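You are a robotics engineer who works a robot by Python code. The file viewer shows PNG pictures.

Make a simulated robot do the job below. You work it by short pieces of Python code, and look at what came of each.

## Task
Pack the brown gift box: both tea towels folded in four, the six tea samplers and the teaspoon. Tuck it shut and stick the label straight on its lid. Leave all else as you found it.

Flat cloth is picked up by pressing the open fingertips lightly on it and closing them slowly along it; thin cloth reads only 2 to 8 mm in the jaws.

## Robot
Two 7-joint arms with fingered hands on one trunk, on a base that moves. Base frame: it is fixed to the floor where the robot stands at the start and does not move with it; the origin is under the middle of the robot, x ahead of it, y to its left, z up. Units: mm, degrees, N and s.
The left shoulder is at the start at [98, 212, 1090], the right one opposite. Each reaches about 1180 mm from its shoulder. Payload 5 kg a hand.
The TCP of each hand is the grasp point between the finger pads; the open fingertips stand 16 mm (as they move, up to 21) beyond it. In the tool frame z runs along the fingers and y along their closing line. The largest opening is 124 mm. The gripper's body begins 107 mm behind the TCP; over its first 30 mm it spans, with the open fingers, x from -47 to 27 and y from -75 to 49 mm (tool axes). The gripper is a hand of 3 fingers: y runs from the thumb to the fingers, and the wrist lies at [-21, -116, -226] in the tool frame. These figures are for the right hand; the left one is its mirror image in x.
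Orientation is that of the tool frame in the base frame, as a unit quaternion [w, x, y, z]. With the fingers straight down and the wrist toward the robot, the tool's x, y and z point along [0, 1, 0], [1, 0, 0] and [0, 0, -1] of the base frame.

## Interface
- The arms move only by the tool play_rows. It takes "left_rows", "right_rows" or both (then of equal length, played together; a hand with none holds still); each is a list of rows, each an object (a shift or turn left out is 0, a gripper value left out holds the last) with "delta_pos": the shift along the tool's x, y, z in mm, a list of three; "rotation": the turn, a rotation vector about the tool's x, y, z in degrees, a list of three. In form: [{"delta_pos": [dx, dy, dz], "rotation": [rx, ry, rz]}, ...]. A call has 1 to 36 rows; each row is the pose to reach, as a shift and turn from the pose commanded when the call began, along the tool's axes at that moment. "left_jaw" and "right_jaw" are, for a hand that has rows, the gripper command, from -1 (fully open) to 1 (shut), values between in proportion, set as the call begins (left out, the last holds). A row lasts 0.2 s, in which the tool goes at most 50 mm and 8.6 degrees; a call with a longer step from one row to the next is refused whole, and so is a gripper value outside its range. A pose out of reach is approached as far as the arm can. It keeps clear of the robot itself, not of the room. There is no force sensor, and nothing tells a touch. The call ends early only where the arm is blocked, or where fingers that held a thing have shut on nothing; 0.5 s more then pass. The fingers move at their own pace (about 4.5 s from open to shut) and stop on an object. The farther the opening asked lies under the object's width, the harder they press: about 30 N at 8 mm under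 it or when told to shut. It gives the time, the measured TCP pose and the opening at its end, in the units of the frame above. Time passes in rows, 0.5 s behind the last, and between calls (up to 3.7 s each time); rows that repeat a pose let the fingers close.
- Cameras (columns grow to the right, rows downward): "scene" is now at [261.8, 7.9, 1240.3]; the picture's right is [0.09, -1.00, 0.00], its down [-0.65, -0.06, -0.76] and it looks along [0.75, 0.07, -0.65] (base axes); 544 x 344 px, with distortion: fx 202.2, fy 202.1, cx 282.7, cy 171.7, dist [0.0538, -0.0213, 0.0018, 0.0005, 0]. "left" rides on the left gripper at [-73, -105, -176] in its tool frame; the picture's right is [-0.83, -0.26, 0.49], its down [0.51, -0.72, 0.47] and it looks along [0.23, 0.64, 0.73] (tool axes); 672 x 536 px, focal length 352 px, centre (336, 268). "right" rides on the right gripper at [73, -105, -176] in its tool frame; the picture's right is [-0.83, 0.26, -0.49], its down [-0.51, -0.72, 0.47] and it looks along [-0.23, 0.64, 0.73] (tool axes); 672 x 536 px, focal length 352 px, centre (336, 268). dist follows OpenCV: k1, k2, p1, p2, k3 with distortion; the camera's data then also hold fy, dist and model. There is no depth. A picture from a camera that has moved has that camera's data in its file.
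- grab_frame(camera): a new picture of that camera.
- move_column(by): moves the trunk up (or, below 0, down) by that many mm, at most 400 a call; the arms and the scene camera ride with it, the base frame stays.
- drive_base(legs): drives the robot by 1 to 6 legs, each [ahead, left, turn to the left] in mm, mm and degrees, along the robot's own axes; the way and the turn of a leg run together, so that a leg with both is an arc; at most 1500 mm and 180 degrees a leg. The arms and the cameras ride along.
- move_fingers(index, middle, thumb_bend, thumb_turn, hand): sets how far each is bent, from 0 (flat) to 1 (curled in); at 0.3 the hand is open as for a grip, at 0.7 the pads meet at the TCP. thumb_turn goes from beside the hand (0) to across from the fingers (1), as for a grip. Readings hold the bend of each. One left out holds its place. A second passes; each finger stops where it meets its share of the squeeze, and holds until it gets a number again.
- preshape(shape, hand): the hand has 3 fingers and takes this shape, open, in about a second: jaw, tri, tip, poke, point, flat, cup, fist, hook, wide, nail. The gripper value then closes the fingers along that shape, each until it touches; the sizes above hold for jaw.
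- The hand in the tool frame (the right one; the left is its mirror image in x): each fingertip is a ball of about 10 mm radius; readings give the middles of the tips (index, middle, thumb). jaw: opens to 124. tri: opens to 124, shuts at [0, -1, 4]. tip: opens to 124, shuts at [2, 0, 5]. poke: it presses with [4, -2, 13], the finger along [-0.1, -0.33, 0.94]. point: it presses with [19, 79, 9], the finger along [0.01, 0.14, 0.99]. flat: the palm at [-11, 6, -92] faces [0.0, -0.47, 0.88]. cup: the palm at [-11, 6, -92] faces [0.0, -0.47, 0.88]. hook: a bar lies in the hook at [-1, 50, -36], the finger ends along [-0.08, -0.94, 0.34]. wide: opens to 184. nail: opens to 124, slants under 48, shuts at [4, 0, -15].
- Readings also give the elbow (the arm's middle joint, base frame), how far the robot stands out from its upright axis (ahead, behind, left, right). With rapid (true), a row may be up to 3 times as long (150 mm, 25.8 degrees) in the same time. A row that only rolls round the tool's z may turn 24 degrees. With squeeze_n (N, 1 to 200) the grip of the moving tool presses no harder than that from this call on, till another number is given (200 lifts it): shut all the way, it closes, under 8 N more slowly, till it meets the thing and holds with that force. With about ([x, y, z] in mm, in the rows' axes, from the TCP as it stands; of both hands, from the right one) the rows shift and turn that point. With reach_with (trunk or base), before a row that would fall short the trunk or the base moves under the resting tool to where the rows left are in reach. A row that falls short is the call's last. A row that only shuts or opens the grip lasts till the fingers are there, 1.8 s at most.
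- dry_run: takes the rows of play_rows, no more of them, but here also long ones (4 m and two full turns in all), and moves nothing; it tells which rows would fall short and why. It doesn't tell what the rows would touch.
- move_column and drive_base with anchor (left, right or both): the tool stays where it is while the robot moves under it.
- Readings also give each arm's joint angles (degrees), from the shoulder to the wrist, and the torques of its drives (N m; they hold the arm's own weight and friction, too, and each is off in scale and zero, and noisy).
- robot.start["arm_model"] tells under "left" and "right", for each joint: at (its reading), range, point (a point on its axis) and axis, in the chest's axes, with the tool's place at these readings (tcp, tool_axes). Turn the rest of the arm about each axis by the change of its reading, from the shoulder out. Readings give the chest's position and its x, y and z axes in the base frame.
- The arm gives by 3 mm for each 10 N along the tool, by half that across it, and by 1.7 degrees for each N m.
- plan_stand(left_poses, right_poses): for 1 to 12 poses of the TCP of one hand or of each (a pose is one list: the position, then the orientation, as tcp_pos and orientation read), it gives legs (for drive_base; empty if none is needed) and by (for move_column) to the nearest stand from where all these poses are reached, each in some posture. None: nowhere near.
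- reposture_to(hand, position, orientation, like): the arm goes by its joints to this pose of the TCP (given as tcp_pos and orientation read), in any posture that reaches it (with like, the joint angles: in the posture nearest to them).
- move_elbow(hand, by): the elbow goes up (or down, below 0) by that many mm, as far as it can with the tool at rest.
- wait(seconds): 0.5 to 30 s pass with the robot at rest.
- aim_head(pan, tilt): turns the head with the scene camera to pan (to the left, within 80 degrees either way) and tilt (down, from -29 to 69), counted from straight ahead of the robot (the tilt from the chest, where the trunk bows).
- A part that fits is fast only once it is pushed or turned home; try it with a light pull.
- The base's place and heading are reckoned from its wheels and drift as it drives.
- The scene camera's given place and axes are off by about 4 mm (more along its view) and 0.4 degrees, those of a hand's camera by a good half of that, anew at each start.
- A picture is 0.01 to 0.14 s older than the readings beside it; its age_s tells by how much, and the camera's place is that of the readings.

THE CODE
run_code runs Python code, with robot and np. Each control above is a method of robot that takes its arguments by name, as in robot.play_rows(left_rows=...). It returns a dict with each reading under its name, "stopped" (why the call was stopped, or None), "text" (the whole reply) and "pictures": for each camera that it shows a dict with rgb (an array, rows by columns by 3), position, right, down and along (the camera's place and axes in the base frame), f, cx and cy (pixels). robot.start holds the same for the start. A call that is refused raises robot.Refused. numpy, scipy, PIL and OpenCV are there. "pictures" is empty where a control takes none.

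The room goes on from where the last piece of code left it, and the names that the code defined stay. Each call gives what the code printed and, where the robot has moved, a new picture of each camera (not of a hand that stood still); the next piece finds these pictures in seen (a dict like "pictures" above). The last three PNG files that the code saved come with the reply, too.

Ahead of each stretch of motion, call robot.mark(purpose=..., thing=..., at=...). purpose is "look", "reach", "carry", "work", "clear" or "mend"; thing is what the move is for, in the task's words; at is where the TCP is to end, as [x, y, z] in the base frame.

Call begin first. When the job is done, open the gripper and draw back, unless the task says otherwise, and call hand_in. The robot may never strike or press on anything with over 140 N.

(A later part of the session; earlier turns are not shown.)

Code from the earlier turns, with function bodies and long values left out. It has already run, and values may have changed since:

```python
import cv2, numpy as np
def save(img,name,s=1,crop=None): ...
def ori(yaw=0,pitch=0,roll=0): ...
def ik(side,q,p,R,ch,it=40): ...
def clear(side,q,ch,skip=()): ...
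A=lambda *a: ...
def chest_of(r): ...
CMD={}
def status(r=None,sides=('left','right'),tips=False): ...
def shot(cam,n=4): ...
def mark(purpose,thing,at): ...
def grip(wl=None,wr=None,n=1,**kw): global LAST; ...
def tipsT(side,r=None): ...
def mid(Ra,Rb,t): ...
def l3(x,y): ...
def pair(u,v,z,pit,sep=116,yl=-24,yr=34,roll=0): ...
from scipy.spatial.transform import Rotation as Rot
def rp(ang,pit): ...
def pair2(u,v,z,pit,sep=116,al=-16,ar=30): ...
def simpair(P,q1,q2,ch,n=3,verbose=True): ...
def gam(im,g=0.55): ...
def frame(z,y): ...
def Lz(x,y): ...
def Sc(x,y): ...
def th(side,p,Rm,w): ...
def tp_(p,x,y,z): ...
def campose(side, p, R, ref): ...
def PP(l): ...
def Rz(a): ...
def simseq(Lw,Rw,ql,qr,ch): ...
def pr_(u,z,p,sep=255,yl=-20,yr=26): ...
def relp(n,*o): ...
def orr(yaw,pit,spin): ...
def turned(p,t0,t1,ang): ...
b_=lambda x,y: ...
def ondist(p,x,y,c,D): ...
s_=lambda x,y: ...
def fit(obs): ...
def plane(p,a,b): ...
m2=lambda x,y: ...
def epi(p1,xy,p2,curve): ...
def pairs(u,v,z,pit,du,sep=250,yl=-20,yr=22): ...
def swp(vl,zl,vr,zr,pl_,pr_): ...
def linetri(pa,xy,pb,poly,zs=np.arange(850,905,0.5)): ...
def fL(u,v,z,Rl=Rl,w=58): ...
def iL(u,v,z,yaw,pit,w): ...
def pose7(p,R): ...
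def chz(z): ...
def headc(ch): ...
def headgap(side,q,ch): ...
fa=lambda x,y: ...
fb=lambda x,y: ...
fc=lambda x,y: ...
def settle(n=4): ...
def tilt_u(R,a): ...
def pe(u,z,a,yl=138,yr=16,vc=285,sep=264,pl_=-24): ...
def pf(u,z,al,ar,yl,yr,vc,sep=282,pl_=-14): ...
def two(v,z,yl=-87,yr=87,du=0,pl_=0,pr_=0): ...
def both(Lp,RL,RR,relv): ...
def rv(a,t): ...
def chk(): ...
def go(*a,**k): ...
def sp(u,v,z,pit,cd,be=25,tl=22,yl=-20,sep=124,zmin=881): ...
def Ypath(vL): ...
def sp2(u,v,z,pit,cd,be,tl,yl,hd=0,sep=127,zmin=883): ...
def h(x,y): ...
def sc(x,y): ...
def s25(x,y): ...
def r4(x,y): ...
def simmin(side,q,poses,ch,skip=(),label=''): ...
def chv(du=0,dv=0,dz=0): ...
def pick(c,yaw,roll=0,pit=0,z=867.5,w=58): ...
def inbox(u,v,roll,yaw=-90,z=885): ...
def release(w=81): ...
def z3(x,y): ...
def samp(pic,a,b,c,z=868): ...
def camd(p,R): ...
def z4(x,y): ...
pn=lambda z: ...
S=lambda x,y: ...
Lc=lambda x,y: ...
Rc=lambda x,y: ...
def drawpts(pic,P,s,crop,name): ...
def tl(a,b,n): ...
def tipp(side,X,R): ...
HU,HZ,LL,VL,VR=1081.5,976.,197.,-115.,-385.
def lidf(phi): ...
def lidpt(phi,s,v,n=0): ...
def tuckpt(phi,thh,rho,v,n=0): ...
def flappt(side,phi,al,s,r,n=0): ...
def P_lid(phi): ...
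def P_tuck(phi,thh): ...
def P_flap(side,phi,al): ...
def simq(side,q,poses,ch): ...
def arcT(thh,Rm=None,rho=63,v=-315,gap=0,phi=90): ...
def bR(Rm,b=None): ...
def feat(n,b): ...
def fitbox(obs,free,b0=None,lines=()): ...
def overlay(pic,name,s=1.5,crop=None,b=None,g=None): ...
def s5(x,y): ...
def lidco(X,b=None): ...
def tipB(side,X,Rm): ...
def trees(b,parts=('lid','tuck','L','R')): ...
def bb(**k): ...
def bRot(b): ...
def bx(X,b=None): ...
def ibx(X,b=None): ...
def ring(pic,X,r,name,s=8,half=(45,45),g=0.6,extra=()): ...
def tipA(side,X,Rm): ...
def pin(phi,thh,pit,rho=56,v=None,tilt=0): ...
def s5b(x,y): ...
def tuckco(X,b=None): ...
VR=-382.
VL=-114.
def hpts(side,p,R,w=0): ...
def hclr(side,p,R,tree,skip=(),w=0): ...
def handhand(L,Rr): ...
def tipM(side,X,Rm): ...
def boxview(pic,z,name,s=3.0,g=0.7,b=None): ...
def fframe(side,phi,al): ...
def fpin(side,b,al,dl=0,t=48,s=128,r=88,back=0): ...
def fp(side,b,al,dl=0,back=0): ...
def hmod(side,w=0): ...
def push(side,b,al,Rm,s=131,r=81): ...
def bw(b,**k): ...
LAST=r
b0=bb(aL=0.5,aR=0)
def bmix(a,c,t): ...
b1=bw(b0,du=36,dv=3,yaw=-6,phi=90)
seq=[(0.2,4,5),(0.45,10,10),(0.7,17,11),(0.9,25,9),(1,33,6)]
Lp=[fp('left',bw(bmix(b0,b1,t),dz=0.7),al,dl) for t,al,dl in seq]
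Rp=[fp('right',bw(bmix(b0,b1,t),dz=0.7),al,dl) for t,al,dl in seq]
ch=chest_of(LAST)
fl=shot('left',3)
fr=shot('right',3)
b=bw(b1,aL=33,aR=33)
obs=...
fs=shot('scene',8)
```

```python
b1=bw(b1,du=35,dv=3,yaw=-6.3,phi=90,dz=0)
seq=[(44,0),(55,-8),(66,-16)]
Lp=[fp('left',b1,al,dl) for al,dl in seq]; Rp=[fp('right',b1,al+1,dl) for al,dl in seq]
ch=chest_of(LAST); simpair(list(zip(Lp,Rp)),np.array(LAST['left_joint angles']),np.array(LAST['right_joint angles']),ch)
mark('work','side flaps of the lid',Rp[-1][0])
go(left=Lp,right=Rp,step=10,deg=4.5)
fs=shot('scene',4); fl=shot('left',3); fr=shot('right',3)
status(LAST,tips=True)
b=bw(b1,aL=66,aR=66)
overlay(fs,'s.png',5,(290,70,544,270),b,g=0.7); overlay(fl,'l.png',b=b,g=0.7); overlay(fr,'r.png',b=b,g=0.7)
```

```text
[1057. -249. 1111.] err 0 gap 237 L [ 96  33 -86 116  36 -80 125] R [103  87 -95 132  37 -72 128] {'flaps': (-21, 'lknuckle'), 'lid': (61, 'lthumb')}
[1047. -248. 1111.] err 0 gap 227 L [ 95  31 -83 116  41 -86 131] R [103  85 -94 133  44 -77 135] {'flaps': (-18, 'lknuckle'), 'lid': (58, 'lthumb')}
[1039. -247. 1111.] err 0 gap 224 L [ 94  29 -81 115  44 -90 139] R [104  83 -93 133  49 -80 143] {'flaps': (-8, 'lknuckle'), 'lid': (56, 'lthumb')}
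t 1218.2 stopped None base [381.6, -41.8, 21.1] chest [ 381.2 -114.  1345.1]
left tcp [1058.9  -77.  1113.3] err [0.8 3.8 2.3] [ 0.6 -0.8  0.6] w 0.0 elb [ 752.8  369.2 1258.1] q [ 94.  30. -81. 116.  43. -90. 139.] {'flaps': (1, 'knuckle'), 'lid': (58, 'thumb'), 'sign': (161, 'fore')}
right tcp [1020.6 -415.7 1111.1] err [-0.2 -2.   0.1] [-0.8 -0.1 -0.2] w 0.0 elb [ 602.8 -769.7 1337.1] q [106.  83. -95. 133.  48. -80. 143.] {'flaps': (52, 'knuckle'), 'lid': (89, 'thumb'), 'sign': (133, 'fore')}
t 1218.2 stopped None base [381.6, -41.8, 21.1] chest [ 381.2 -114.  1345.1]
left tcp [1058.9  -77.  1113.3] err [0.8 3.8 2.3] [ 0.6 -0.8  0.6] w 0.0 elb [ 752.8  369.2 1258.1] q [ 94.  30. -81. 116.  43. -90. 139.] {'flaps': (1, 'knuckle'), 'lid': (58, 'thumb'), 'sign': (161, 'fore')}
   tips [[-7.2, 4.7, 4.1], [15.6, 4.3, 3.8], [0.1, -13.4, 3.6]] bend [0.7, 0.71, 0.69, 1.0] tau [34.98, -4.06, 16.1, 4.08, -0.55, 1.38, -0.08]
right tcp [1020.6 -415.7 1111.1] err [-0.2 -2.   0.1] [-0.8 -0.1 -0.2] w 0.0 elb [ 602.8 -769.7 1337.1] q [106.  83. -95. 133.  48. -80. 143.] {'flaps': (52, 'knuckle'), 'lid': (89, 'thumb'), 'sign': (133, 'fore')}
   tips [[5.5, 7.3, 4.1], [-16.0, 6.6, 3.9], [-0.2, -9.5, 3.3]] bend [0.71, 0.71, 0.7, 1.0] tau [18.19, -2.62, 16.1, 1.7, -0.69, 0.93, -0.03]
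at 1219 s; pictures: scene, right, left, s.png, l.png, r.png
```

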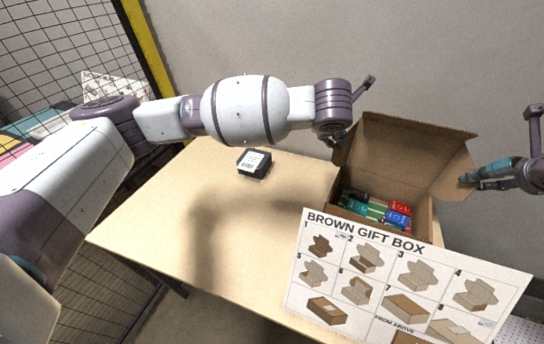

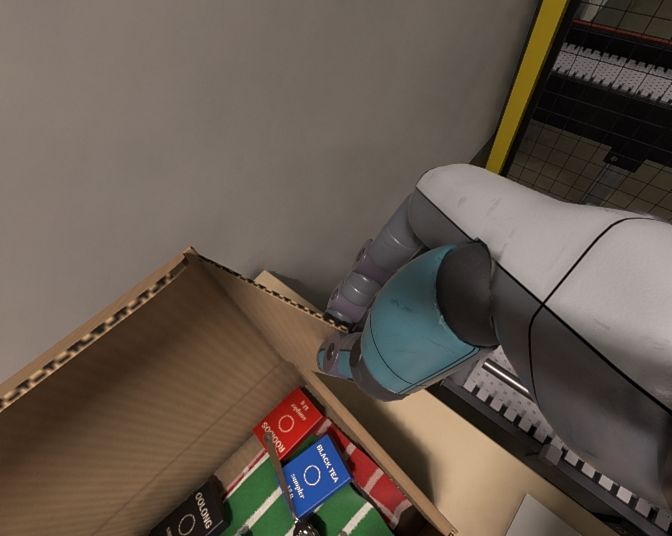

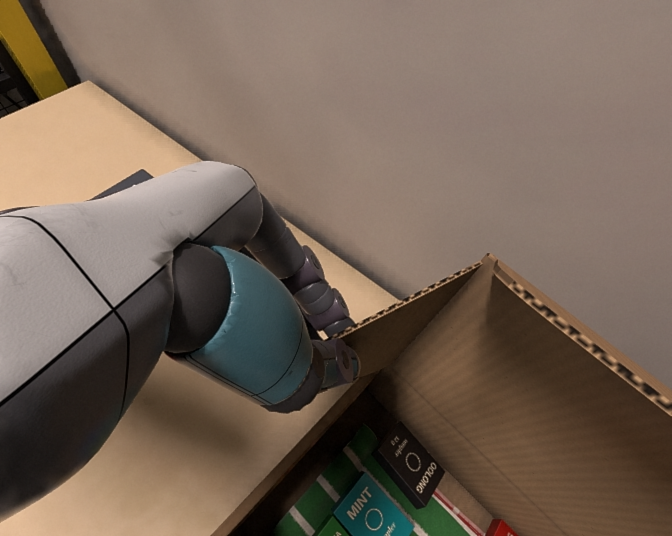

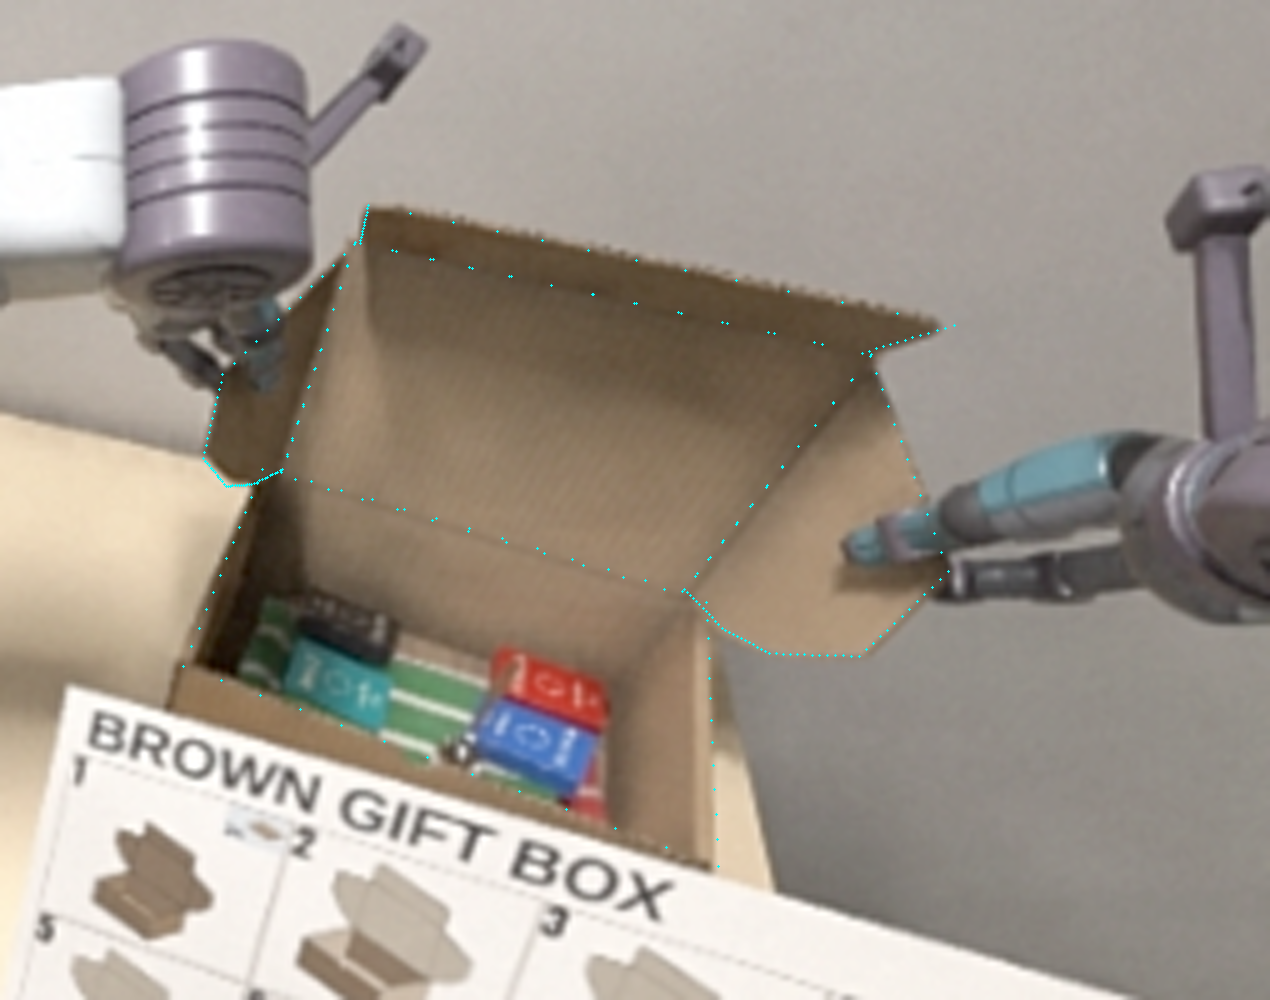

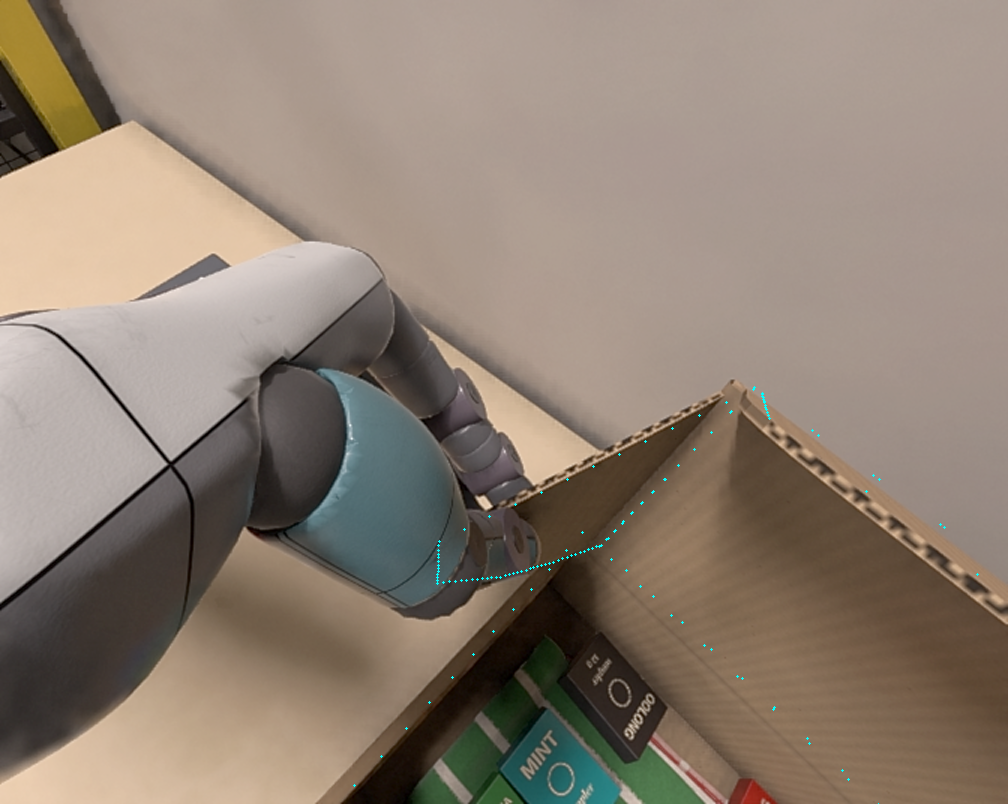

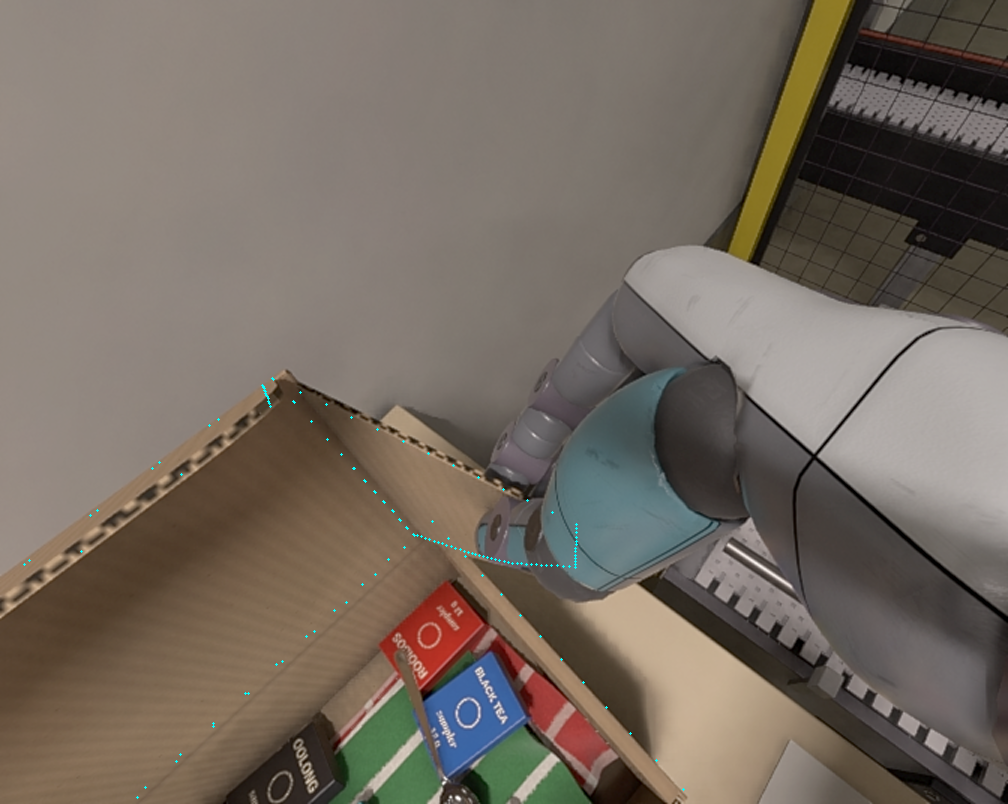

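```python
BOX=bw(b1,aL=63,aR=63)
obs=[(fl,'CL',*h(735,379)),(fr,'CR',*h(288,371)),(fr,'FRt',*h(686,800)),
     (fs,'FLt',*s5(180,661)),(fs,'FRt',*s5(715,868)),(fs,'R2',*s5(872,657)),(fs,'L2',*s5(207,455)),(fs,'CR',*s5(878,353)),(fs,'CL',*s5(353,238))]
BOX=fitbox(obs,['du','dv','yaw','phi','aR','aL'],lines=[(fl,'CL','L1',*h(560,478)),(fr,'CR','R1',*h(470,470))])
def flapco(side,X,b=None):
    b=b or BOX; f,e,n=fframe(side,b['phi'],b['aL' if side=='left' else 'aR']); Y=ibx(X,b)-lidpt(b['phi'],0,VL if side=='left' else VR); return A(Y@e,Y@f,Y@n)
for s in ('left','right'): print(s,[np.round(flapco(s,t),1).tolist() for t in tipsT(s)])
fr=shot('right',6); print(LAST['t'])
boxview(fr,887,'r.png'); boxview(fs,888,'s.png');
```

```text
{'du': 34.6, 'dv': 4.6, 'yaw': -7.1, 'phi': 90.5, 'th': 47.0, 'aL': 67.4, 'aR': 63.2, 'dz': 0.0, 'pit': 0.0, 'rol': 0.0}
[('lCL', 7.5), ('rCR', 5.7), ('rFRt', 1.4), ('sFLt', 1.1), ('sFRt', 1.3), ('sR2', 1.8), ('sL2', 2.1), ('sCR', 2.7), ('sCL', 2.6)] [-0.8 -1.3]
left [[136.4, 78.6, 7.0], [124.0, 97.8, 6.9], [136.5, 87.7, -10.3]]
right [[132.6, 75.9, 4.5], [121.1, 94.0, 3.1], [133.7, 82.7, -11.8]]
1218.2
at 1219 s; pictures: r.png, s.png
```

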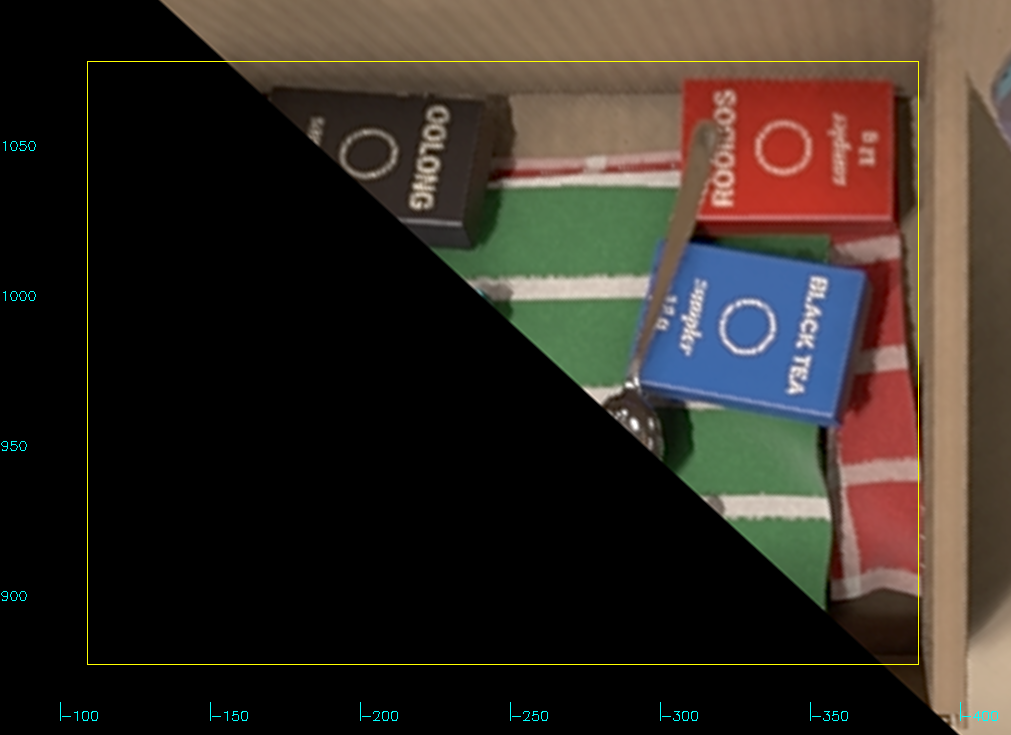

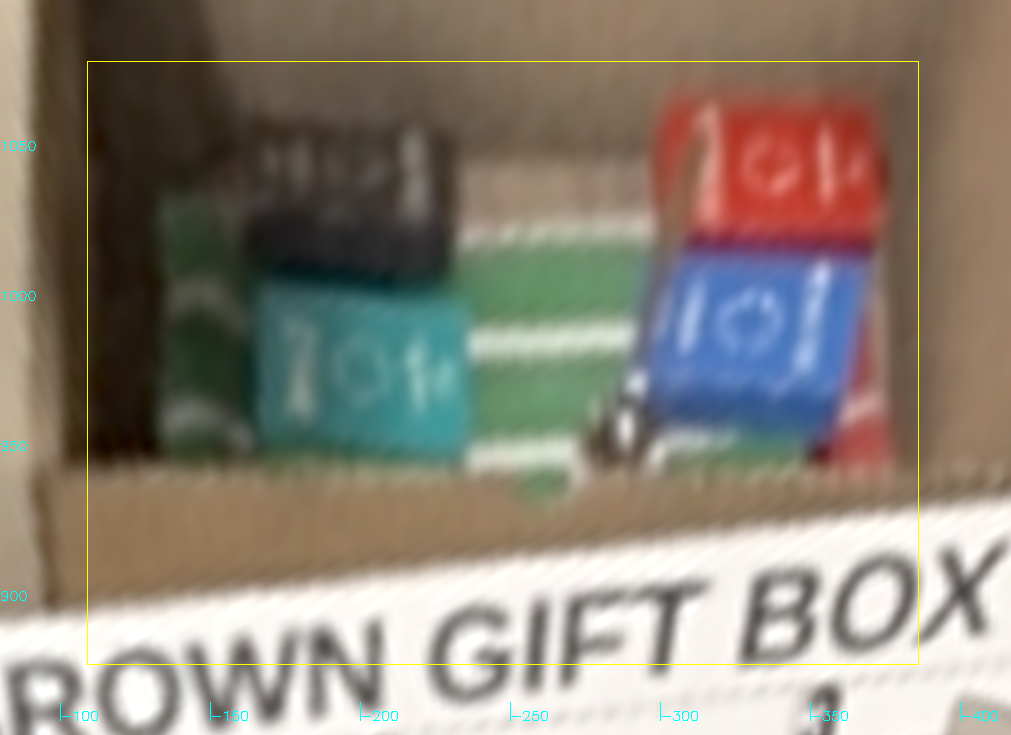

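```python
for s in ('right','left'):
    r=robot.move_fingers(thumb_bend=0.5,hand=s); LAST=r
status(LAST,tips=True)
for s in ('left','right'): print(s,[np.round(flapco(s,t),1).tolist() for t in tipsT(s)])
fs=shot('scene',3); fl=shot('left',2); fr=shot('right',3)
overlay(fs,'s.png',5,(290,70,544,270),g=0.7); overlay(fl,'l.png',g=0.7); overlay(fr,'r.png',g=0.7)
qL=np.array(LAST['left_joint angles']); qR=np.array(LAST['right_joint angles']); ch=chest_of(LAST)
def ipush(side,b,al,Rm,s=135,r=76,n=9):
    return (bx(flappt(side,b['phi'],al,s,r,n),b)-Rm@np.array(LAST[side+'_fingertips'][0]),Rm)
TT={ph:trees(bb(phi=ph,aL=95,aR=95),('lid','tuck','box')) for ph in (90,55,45)}
TF={ph:trees(bb(phi=ph,aL=95,aR=95),('L','R')) for ph in (90,55,45)}
for side,q in (('left',qL),('right',qR)):
    sg=1 if side=='left' else -1
    for o in [None,(50,-20,35),(45,-25,35),(45,-30,35),(40,-30,35),(50,-30,40),(45,-20,30)]:
        Rm=CMD[side][1] if o is None else bR(ori(sg*o[0],o[1],-sg*o[2])); out=[]; qq=q
        for ph in (90,55,45):
            pz=ipush(side,bb(phi=ph),95,Rm); qq,e=ik(side,qq,*pz,ch,80)
            out.append((hclr(side,*pz,TT[ph],w=(-3,32)),hclr(side,*pz,TF[ph],('tip','d0'),w=(-3,32)),clear(side,qq,ch,('lid','flaps','bleft','bright','bfront')).get('sign',(200,))[0]))
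        print(side,o,round(np.degrees(Rot.from_matrix(Rm@CMD[side][1].T).magnitude())),out)
```

```text
t 1220.9 stopped None base [381.6, -41.8, 21.0] chest [ 381.3 -114.2 1345.1]
left tcp [1057.3  -80.1 1111.7] err [-0.9  0.7  0.7] [-0.1 -0.3 -0.2] w 32.3 elb [ 751.8  369.6 1257.2] q [ 94.  30. -81. 115.  44. -89. 139.] {'flaps': (0, 'knuckle'), 'lid': (57, 'thumb'), 'sign': (162, 'fore')}
   tips [[-9.4, 3.9, 4.9], [14.1, 4.8, 4.8], [3.9, -41.0, 3.9]] bend [0.7, 0.71, 0.6, 1.0] tau [35.59, -0.24, 16.73, 2.52, -1.23, 0.31, -0.14]
right tcp [1020.4 -414.4 1110.9] err [-0.4 -0.8 -0.1] [-0.2  0.2  0.2] w 35.5 elb [ 601.6 -770.5 1337. ] q [106.  83. -95. 133.  49. -80. 143.] {'flaps': (51, 'knuckle'), 'lid': (88, 'thumb'), 'sign': (134, 'fore')}
   tips [[6.8, 7.9, 5.0], [-16.2, 7.8, 3.8], [-3.6, -40.6, 2.9]] bend [0.7, 0.71, 0.6, 1.0] tau [18.54, 0.15, 15.97, 0.33, -1.01, 0.19, -0.05]
left [[135.5, 76.3, 2.3], [122.3, 95.8, 3.5], [139.0, 95.3, -40.4]]
right [[132.2, 74.0, 3.6], [120.6, 93.9, 2.9], [139.1, 88.9, -43.3]]
left None 0 [((65, 'tip'), (8, 'mtip'), 145), ((4, 'tb'), (9, 'mtip'), 64), ((-11, 'tb'), (9, 'mtip'), 39)]
left (50, -20, 35) 10 [((64, 'tip'), (4, 'ttip'), 170), ((12, 'tb'), (8, 'ttip'), 80), ((8, 'tb'), (10, 'mtip'), 57)]
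left (45, -25, 35) 17 [((64, 'd0'), (0, 'ttip'), 188), ((16, 'tmcp'), (7, 'ttip'), 98), ((6, 'tmcp'), (10, 'ttip'), 77)]
left (45, -30, 35) 21 [((63, 'd0'), (0, 'ttip'), 197), ((14, 'tmcp'), (8, 'ttip'), 110), ((5, 'tmcp'), (9, 'ttip'), 89)]
left (40, -30, 35) 24 [((61, 'dip'), (-3, 'ttip'), 205), ((16, 'tmcp'), (7, 'ttip'), 119), ((8, 'tmcp'), (9, 'ttip'), 99)]
left (50, -30, 40) 18 [((65, 'tip'), (3, 'ttip'), 176), ((17, 'tmcp'), (7, 'mtip'), 87), ((6, 'tmcp'), (7, 'mtip'), 67)]
left (45, -20, 30) 16 [((60, 'tb'), (1, 'ttip'), 186), ((10, 'tb'), (6, 'ttip'), 100), ((5, 'tmcp'), (8, 'ttip'), 77)]
right None 0 [((65, 'tip'), (5, 'mtip'), 129), ((2, 'tb'), (5, 'mtip'), 45), ((-13, 'tb'), (5, 'mtip'), 18)]
right (50, -20, 35) 10 [((65, 'tip'), (6, 'mtip'), 141), ((9, 'tb'), (6, 'mtip'), 53), ((5, 'tb'), (6, 'mtip'), 26)]
right (45, -25, 35) 17 [((64, 'dip'), (4, 'ttip'), 152), ((13, 'tmcp'), (6, 'mtip'), 61), ((2, 'tmcp'), (7, 'mtip'), 35)]
right (45, -30, 35) 20 [((62, 'tb'), (4, 'ttip'), 158), ((10, 'tmcp'), (6, 'mtip'), 67), ((1, 'tmcp'), (6, 'mtip'), 41)]
right (40, -30, 35) 24 [((61, 'dip'), (2, 'ttip'), 162), ((12, 'tmcp'), (7, 'mtip'), 71), ((4, 'tmcp'), (7, 'mtip'), 45)]
right (50, -30, 40) 18 [((65, 'tip'), (3, 'mtip'), 140), ((13, 'tmcp'), (3, 'mtip'), 49), ((2, 'tmcp'), (3, 'mtip'), 22)]
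right (45, -20, 30) 15 [((59, 'tb'), (5, 'ttip'), 152), ((7, 'tb'), (8, 'mtip'), 69), ((3, 'tmcp'), (8, 'mtip'), 43)]
at 1221 s; pictures: scene, right, left, s.png, l.png, r.png
```

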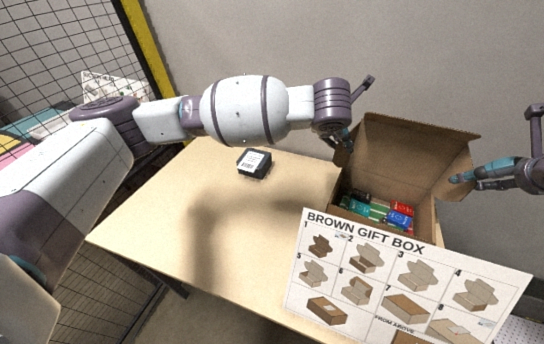

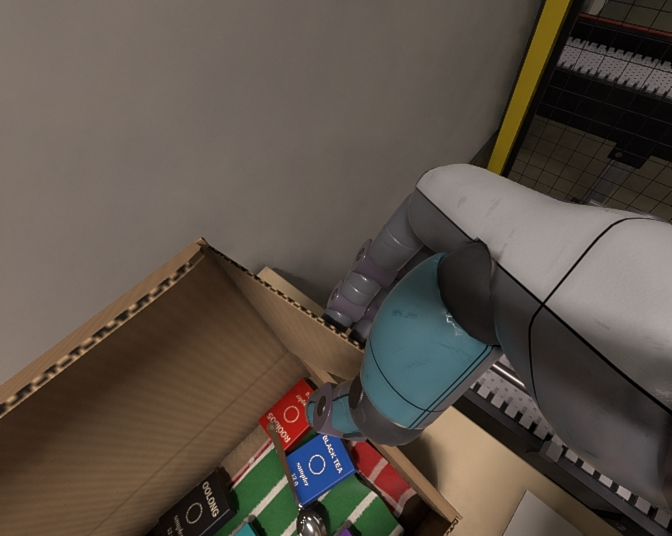

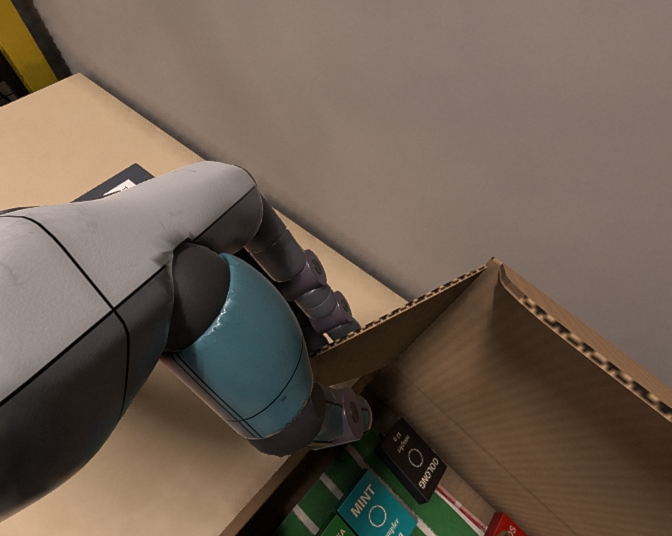

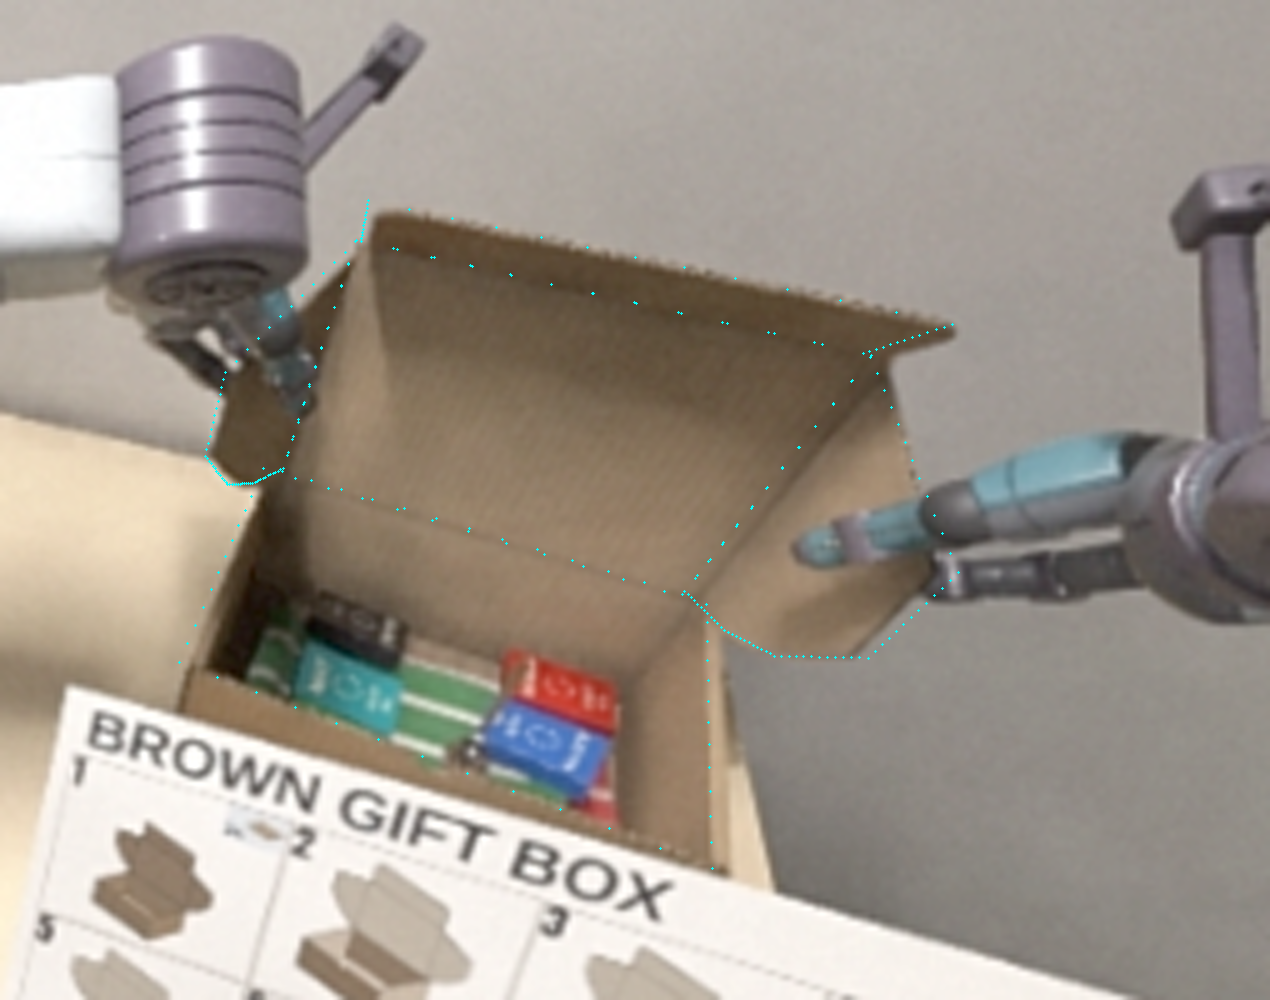

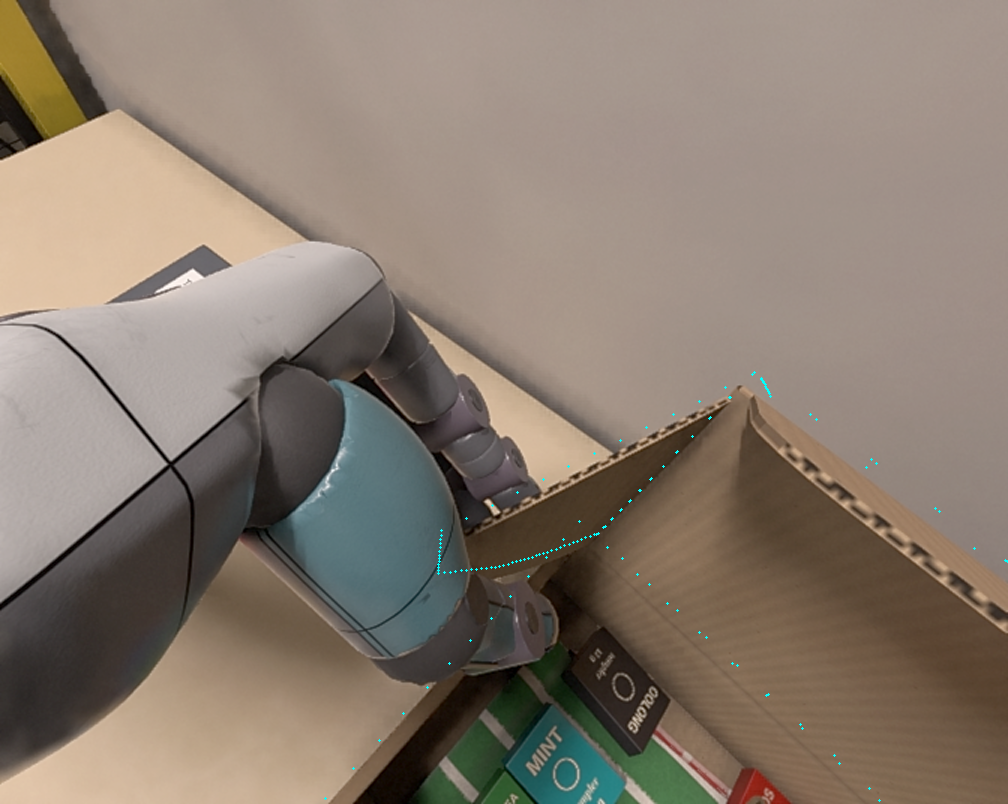

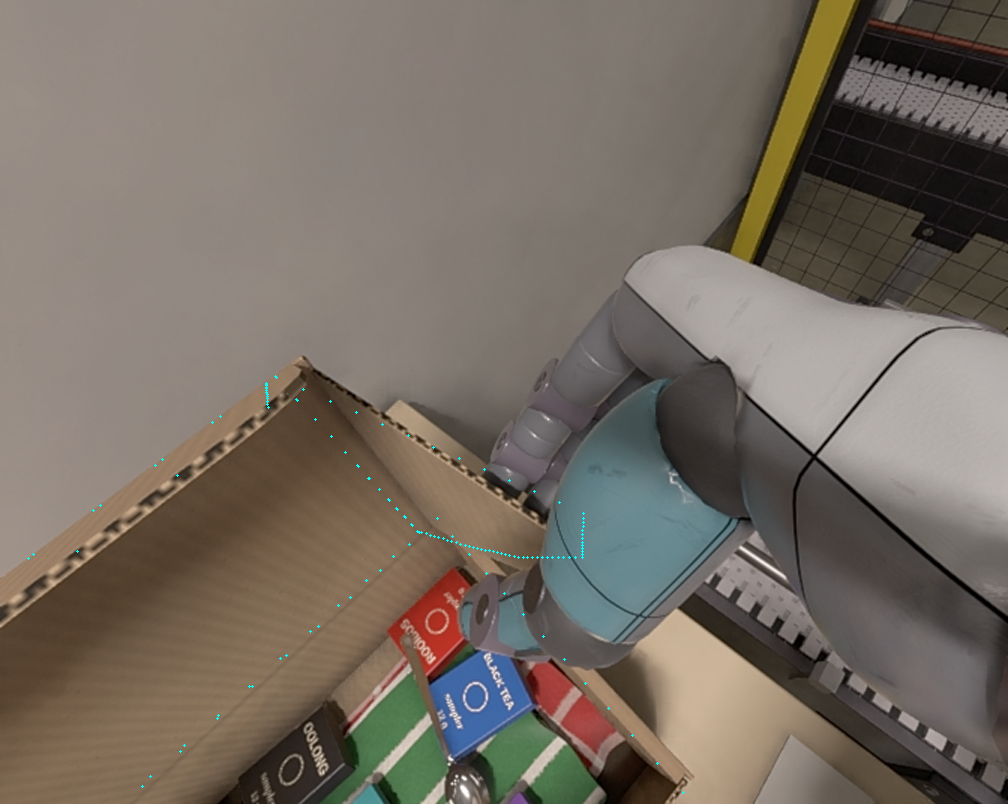

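```python
obs=[(fl,'CL',*h(742,387)),(fr,'CR',*h(304,358)),(fr,'FRt',*h(693,777)),
     (fs,'FLt',*s5(190,665)),(fs,'FRt',*s5(727,872)),(fs,'R2',*s5(858,657)),(fs,'L2',*s5(212,457)),(fs,'CR',*s5(890,357)),(fs,'CL',*s5(361,241))]
BOX=fitbox(obs,['du','dv','yaw','phi','aR','aL'],lines=[(fl,'CL','L1',*h(560,483)),(fr,'CR','R1',*h(450,457))])
for s in ('left','right'): print(s,[np.round(flapco(s,t),1).tolist() for t in tipsT(s)])
boxview(fr,887,'r.png');
Ro={s:bR(ori(sg*47,-22,-sg*33)) for s,sg in (('left',1),('right',-1))}
P={}
for s in ('left','right'):
    c=flapco(s,tipsT(s)[0]); a0=BOX['aL' if s=='left' else 'aR']
    P[s]=[ipush(s,BOX,a0+(95-a0)*t,mid(CMD[s][1],Ro[s],t),s=c[0],r=c[1],n=c[2]+(7-c[2])*t-1) for t in (0.33,0.66,1)]
    print(s,c,np.round(CMD[s][0]),[np.round(x[0]).tolist() for x in P[s]])
```

```text
{'du': 34.5, 'dv': -2.0, 'yaw': -6.8, 'phi': 90.0, 'th': 47.0, 'aL': 65.8, 'aR': 69.7, 'dz': 0.0, 'pit': 0.0, 'rol': 0.0}
[('lCL', 7.3), ('rCR', 5.9), ('rFRt', 2.1), ('sFLt', 1.4), ('sFRt', 0.2), ('sR2', 2.7), ('sL2', 2.2), ('sCR', 2.0), ('sCL', 3.1)] [-0.4 -0.2]
left [[136.0, 77.6, 6.5], [122.9, 97.2, 7.3], [139.8, 95.8, -36.5]]
right [[132.7, 71.7, 5.8], [121.2, 91.7, 7.2], [139.9, 91.5, -39.2]]
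left [136.   77.6   6.5] [1058.  -81. 1111.] [[1050.0, -91.0, 1112.0], [1046.0, -103.0, 1112.0], [1044.0, -115.0, 1113.0]]
right [132.7  71.7   5.8] [1021. -414. 1111.] [[1018.0, -404.0, 1111.0], [1017.0, -395.0, 1112.0], [1017.0, -386.0, 1112.0]]
at 1221 s; pictures: r.png
```

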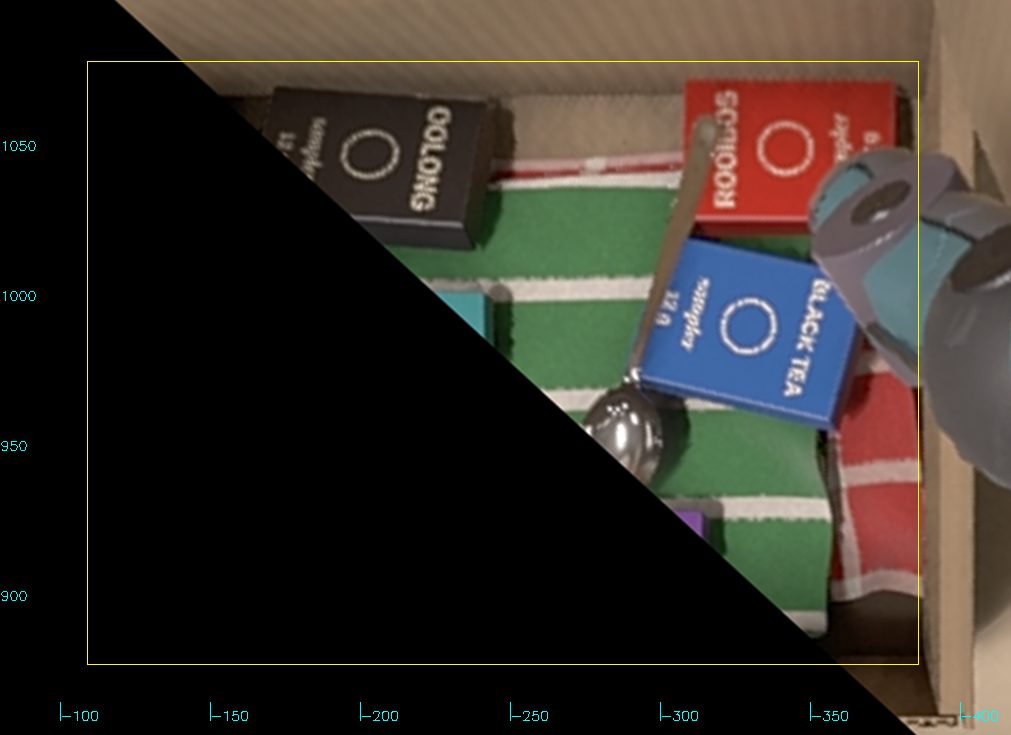

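```python
mark('work','side flaps of the lid',P['right'][-1][0])
go(left=P['left'],right=P['right'],step=8,deg=4)
fs=shot('scene',4); fl=shot('left',3); fr=shot('right',3)
b=bb(aL=95,aR=95)
overlay(fs,'s.png',5,(290,70,544,270),b,g=0.7); overlay(fl,'l.png',b=b,g=0.6); overlay(fr,'r.png',b=b,g=0.6)
```

```text
t 1222.6 stopped None base [381.6, -41.8, 21.1] chest [ 382.1 -114.1 1343.8]
left tcp [1044.5 -113.5 1113.2] err [0.6 1.7 0.6] [0.1 0.  0.4] w 33.8 elb [ 751.9  370.4 1253. ] q [ 94.  30. -78. 113.  55. -82. 129.] {'flaps': (-5, 'knuckle'), 'lid': (37, 'knuckle'), 'bleft': (169, 'knuckle')}
right tcp [1017.2 -386.7 1112.4] err [ 0.  -0.9  0.3] [-0.3 -0.2 -0.4] w 38.2 elb [ 592.6 -773.7 1336.9] q [106.  85. -93. 130.  61. -70. 131.] {'flaps': (38, 'knuckle'), 'lid': (67, 'knuckle'), 'sign': (149, 'fore')}
at 1223 s; pictures: scene, right, left, s.png, l.png, r.png
```

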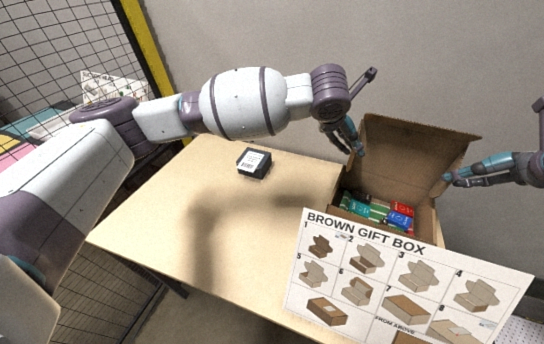

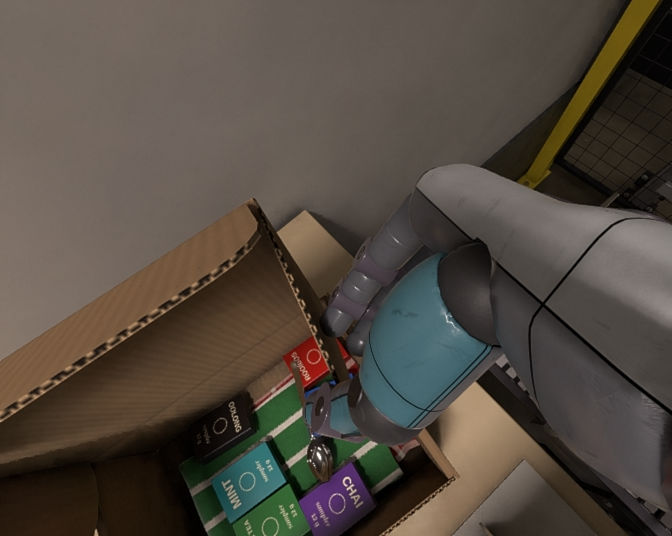

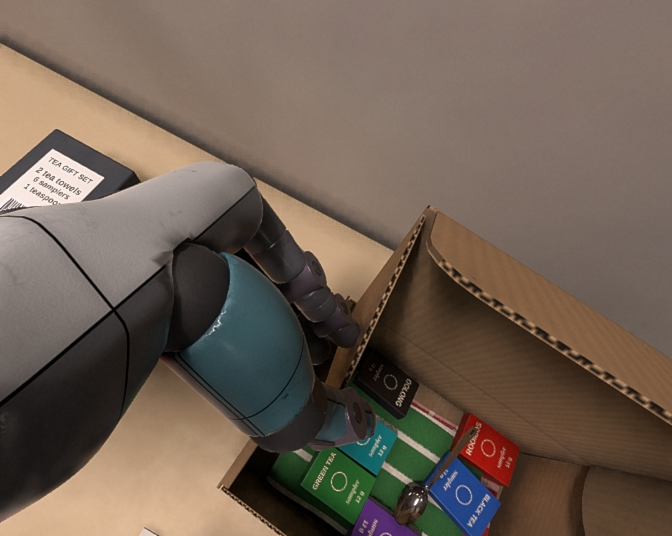

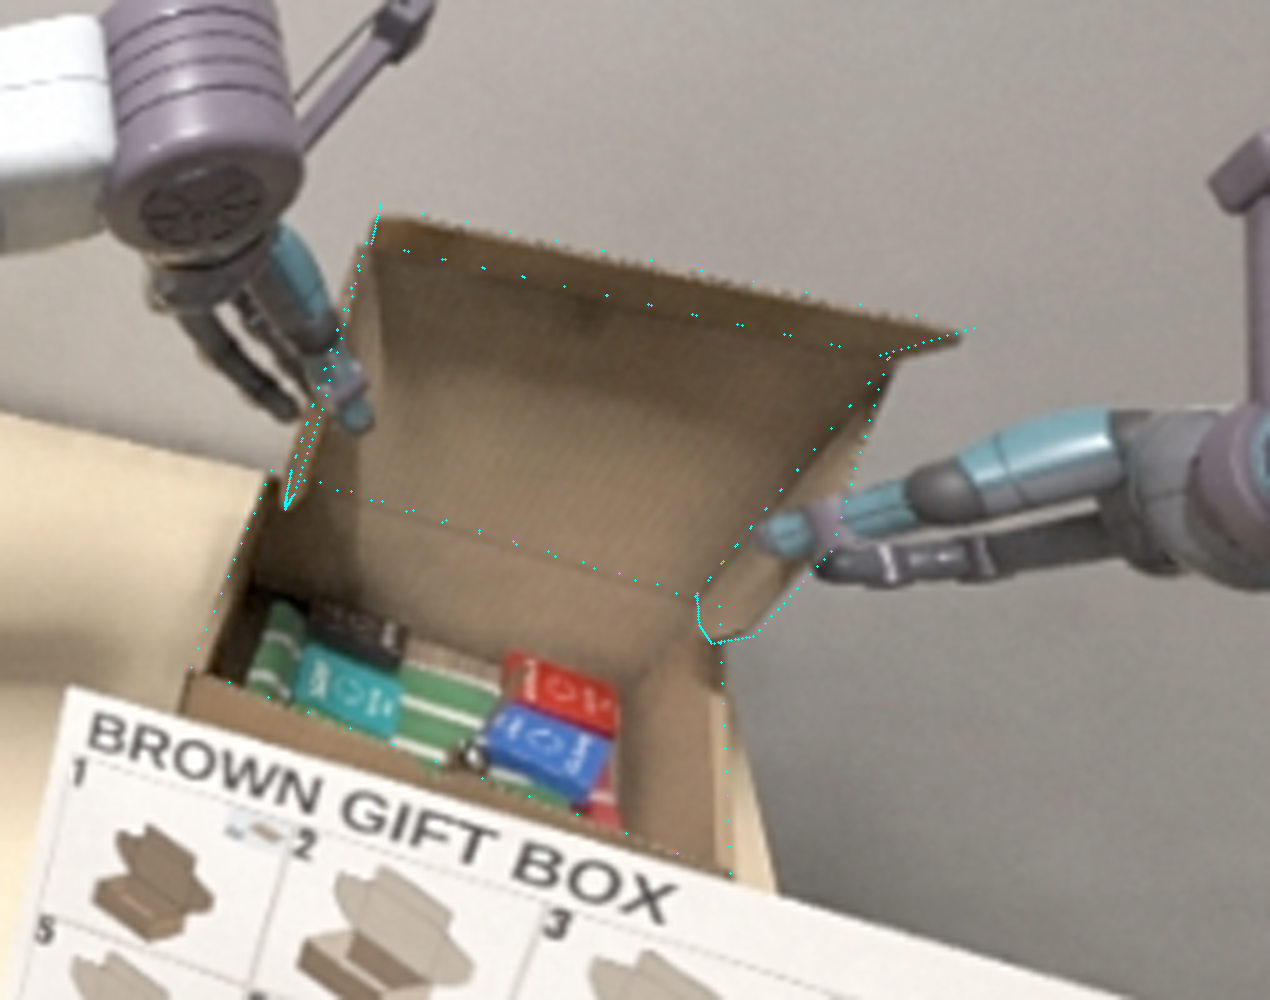

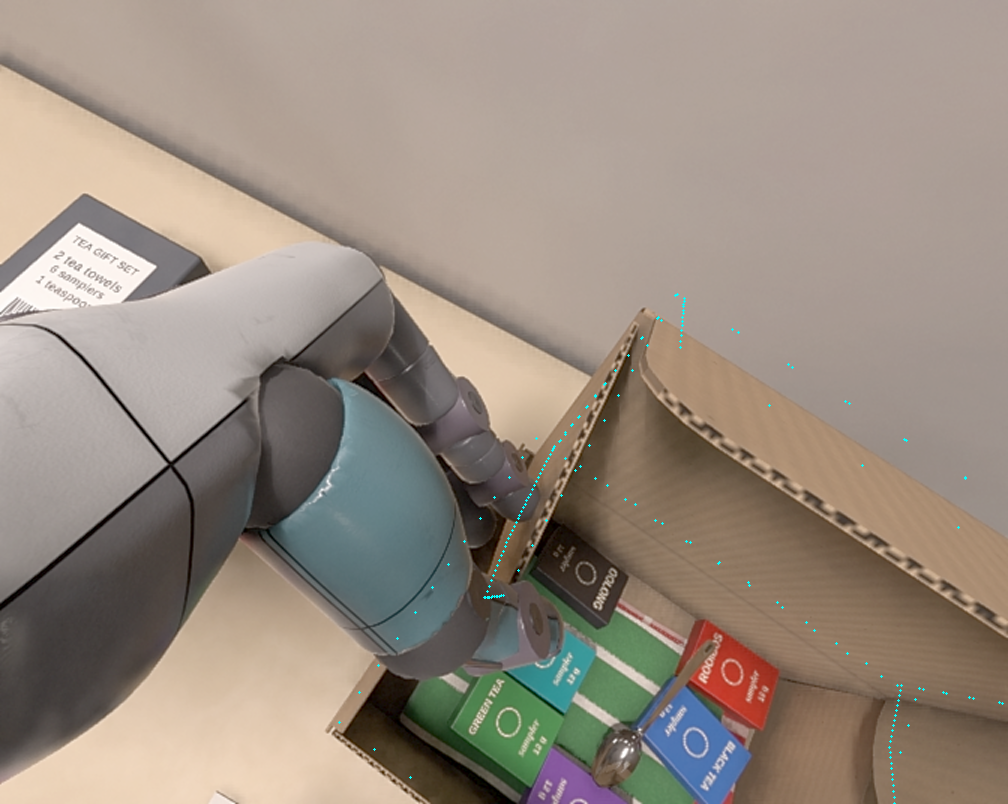

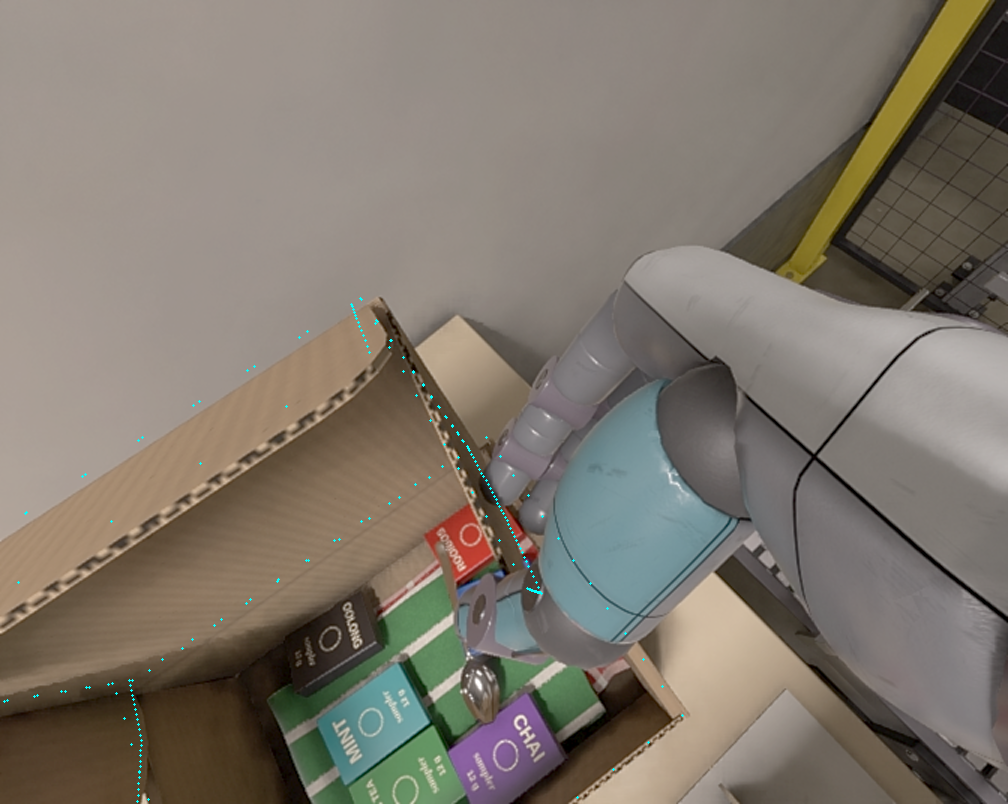

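```python
def arcpose(side,pose0,dphi,b=None,Rm=None):
    b=b or BOX; t=np.array(TIP0[side]); X=ibx(pose0[0]+pose0[1]@t,b)-A(HU,0,HZ)
    X=Rot.from_euler('y',-dphi,degrees=True).apply(X)+A(HU,0,HZ); Rm=pose0[1] if Rm is None else Rm
    return (bx(X,b)-Rm@t,Rm)
TIP0={s:LAST[s+'_fingertips'][0] for s in ('left','right')}; P0={s:CMD[s] for s in ('left','right')}
P={s:[arcpose(s,P0[s],d) for d in (6,12,18,24)] for s in P0}
print([np.round(ibx(x[0])).tolist() for x in P['left']])
mark('work','lid of the gift box',P['right'][-1][0])
go(left=P['left'],right=P['right'],step=12)
fs=shot('scene',4); fl=shot('left',3); fr=shot('right',3)
b=bb(aL=96,aR=97,phi=66)
overlay(fs,'s.png',5,(290,70,544,270),b,g=0.7); overlay(fl,'l.png',b=b,g=0.6); overlay(fr,'r.png',b=b,g=0.6)
```

```text
[[980.0, -111.0, 1104.0], [967.0, -111.0, 1094.0], [955.0, -111.0, 1082.0], [945.0, -111.0, 1069.0]]
t 1224.6 stopped None base [381.7, -41.8, 21.1] chest [ 381.8 -114.  1344.9]
left tcp [ 996.9 -107.8 1070.3] err [0.8 1.8 0.9] [-0.1 -0.1  0.3] w 26.9 elb [ 730.3  389.2 1227. ] q [ 89.  32. -80. 119.  50. -82. 133.] {'flaps': (41, 'knuckle'), 'lid': (70, 'knuckle'), 'sign': (120, 'wrist')}
right tcp [ 970.1 -379.6 1071.9] err [ 0.2  0.5 -0.3] [-0.  -0.3 -0.4] w 40.3 elb [ 567.7 -781.  1332.1] q [101.  88. -95. 136.  54. -68. 136.] {'flaps': (85, 'knuckle'), 'sign': (95, 'wrist'), 'lid': (101, 'knuckle')}
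at 1225 s; pictures: scene, right, left, s.png, l.png, r.png
```

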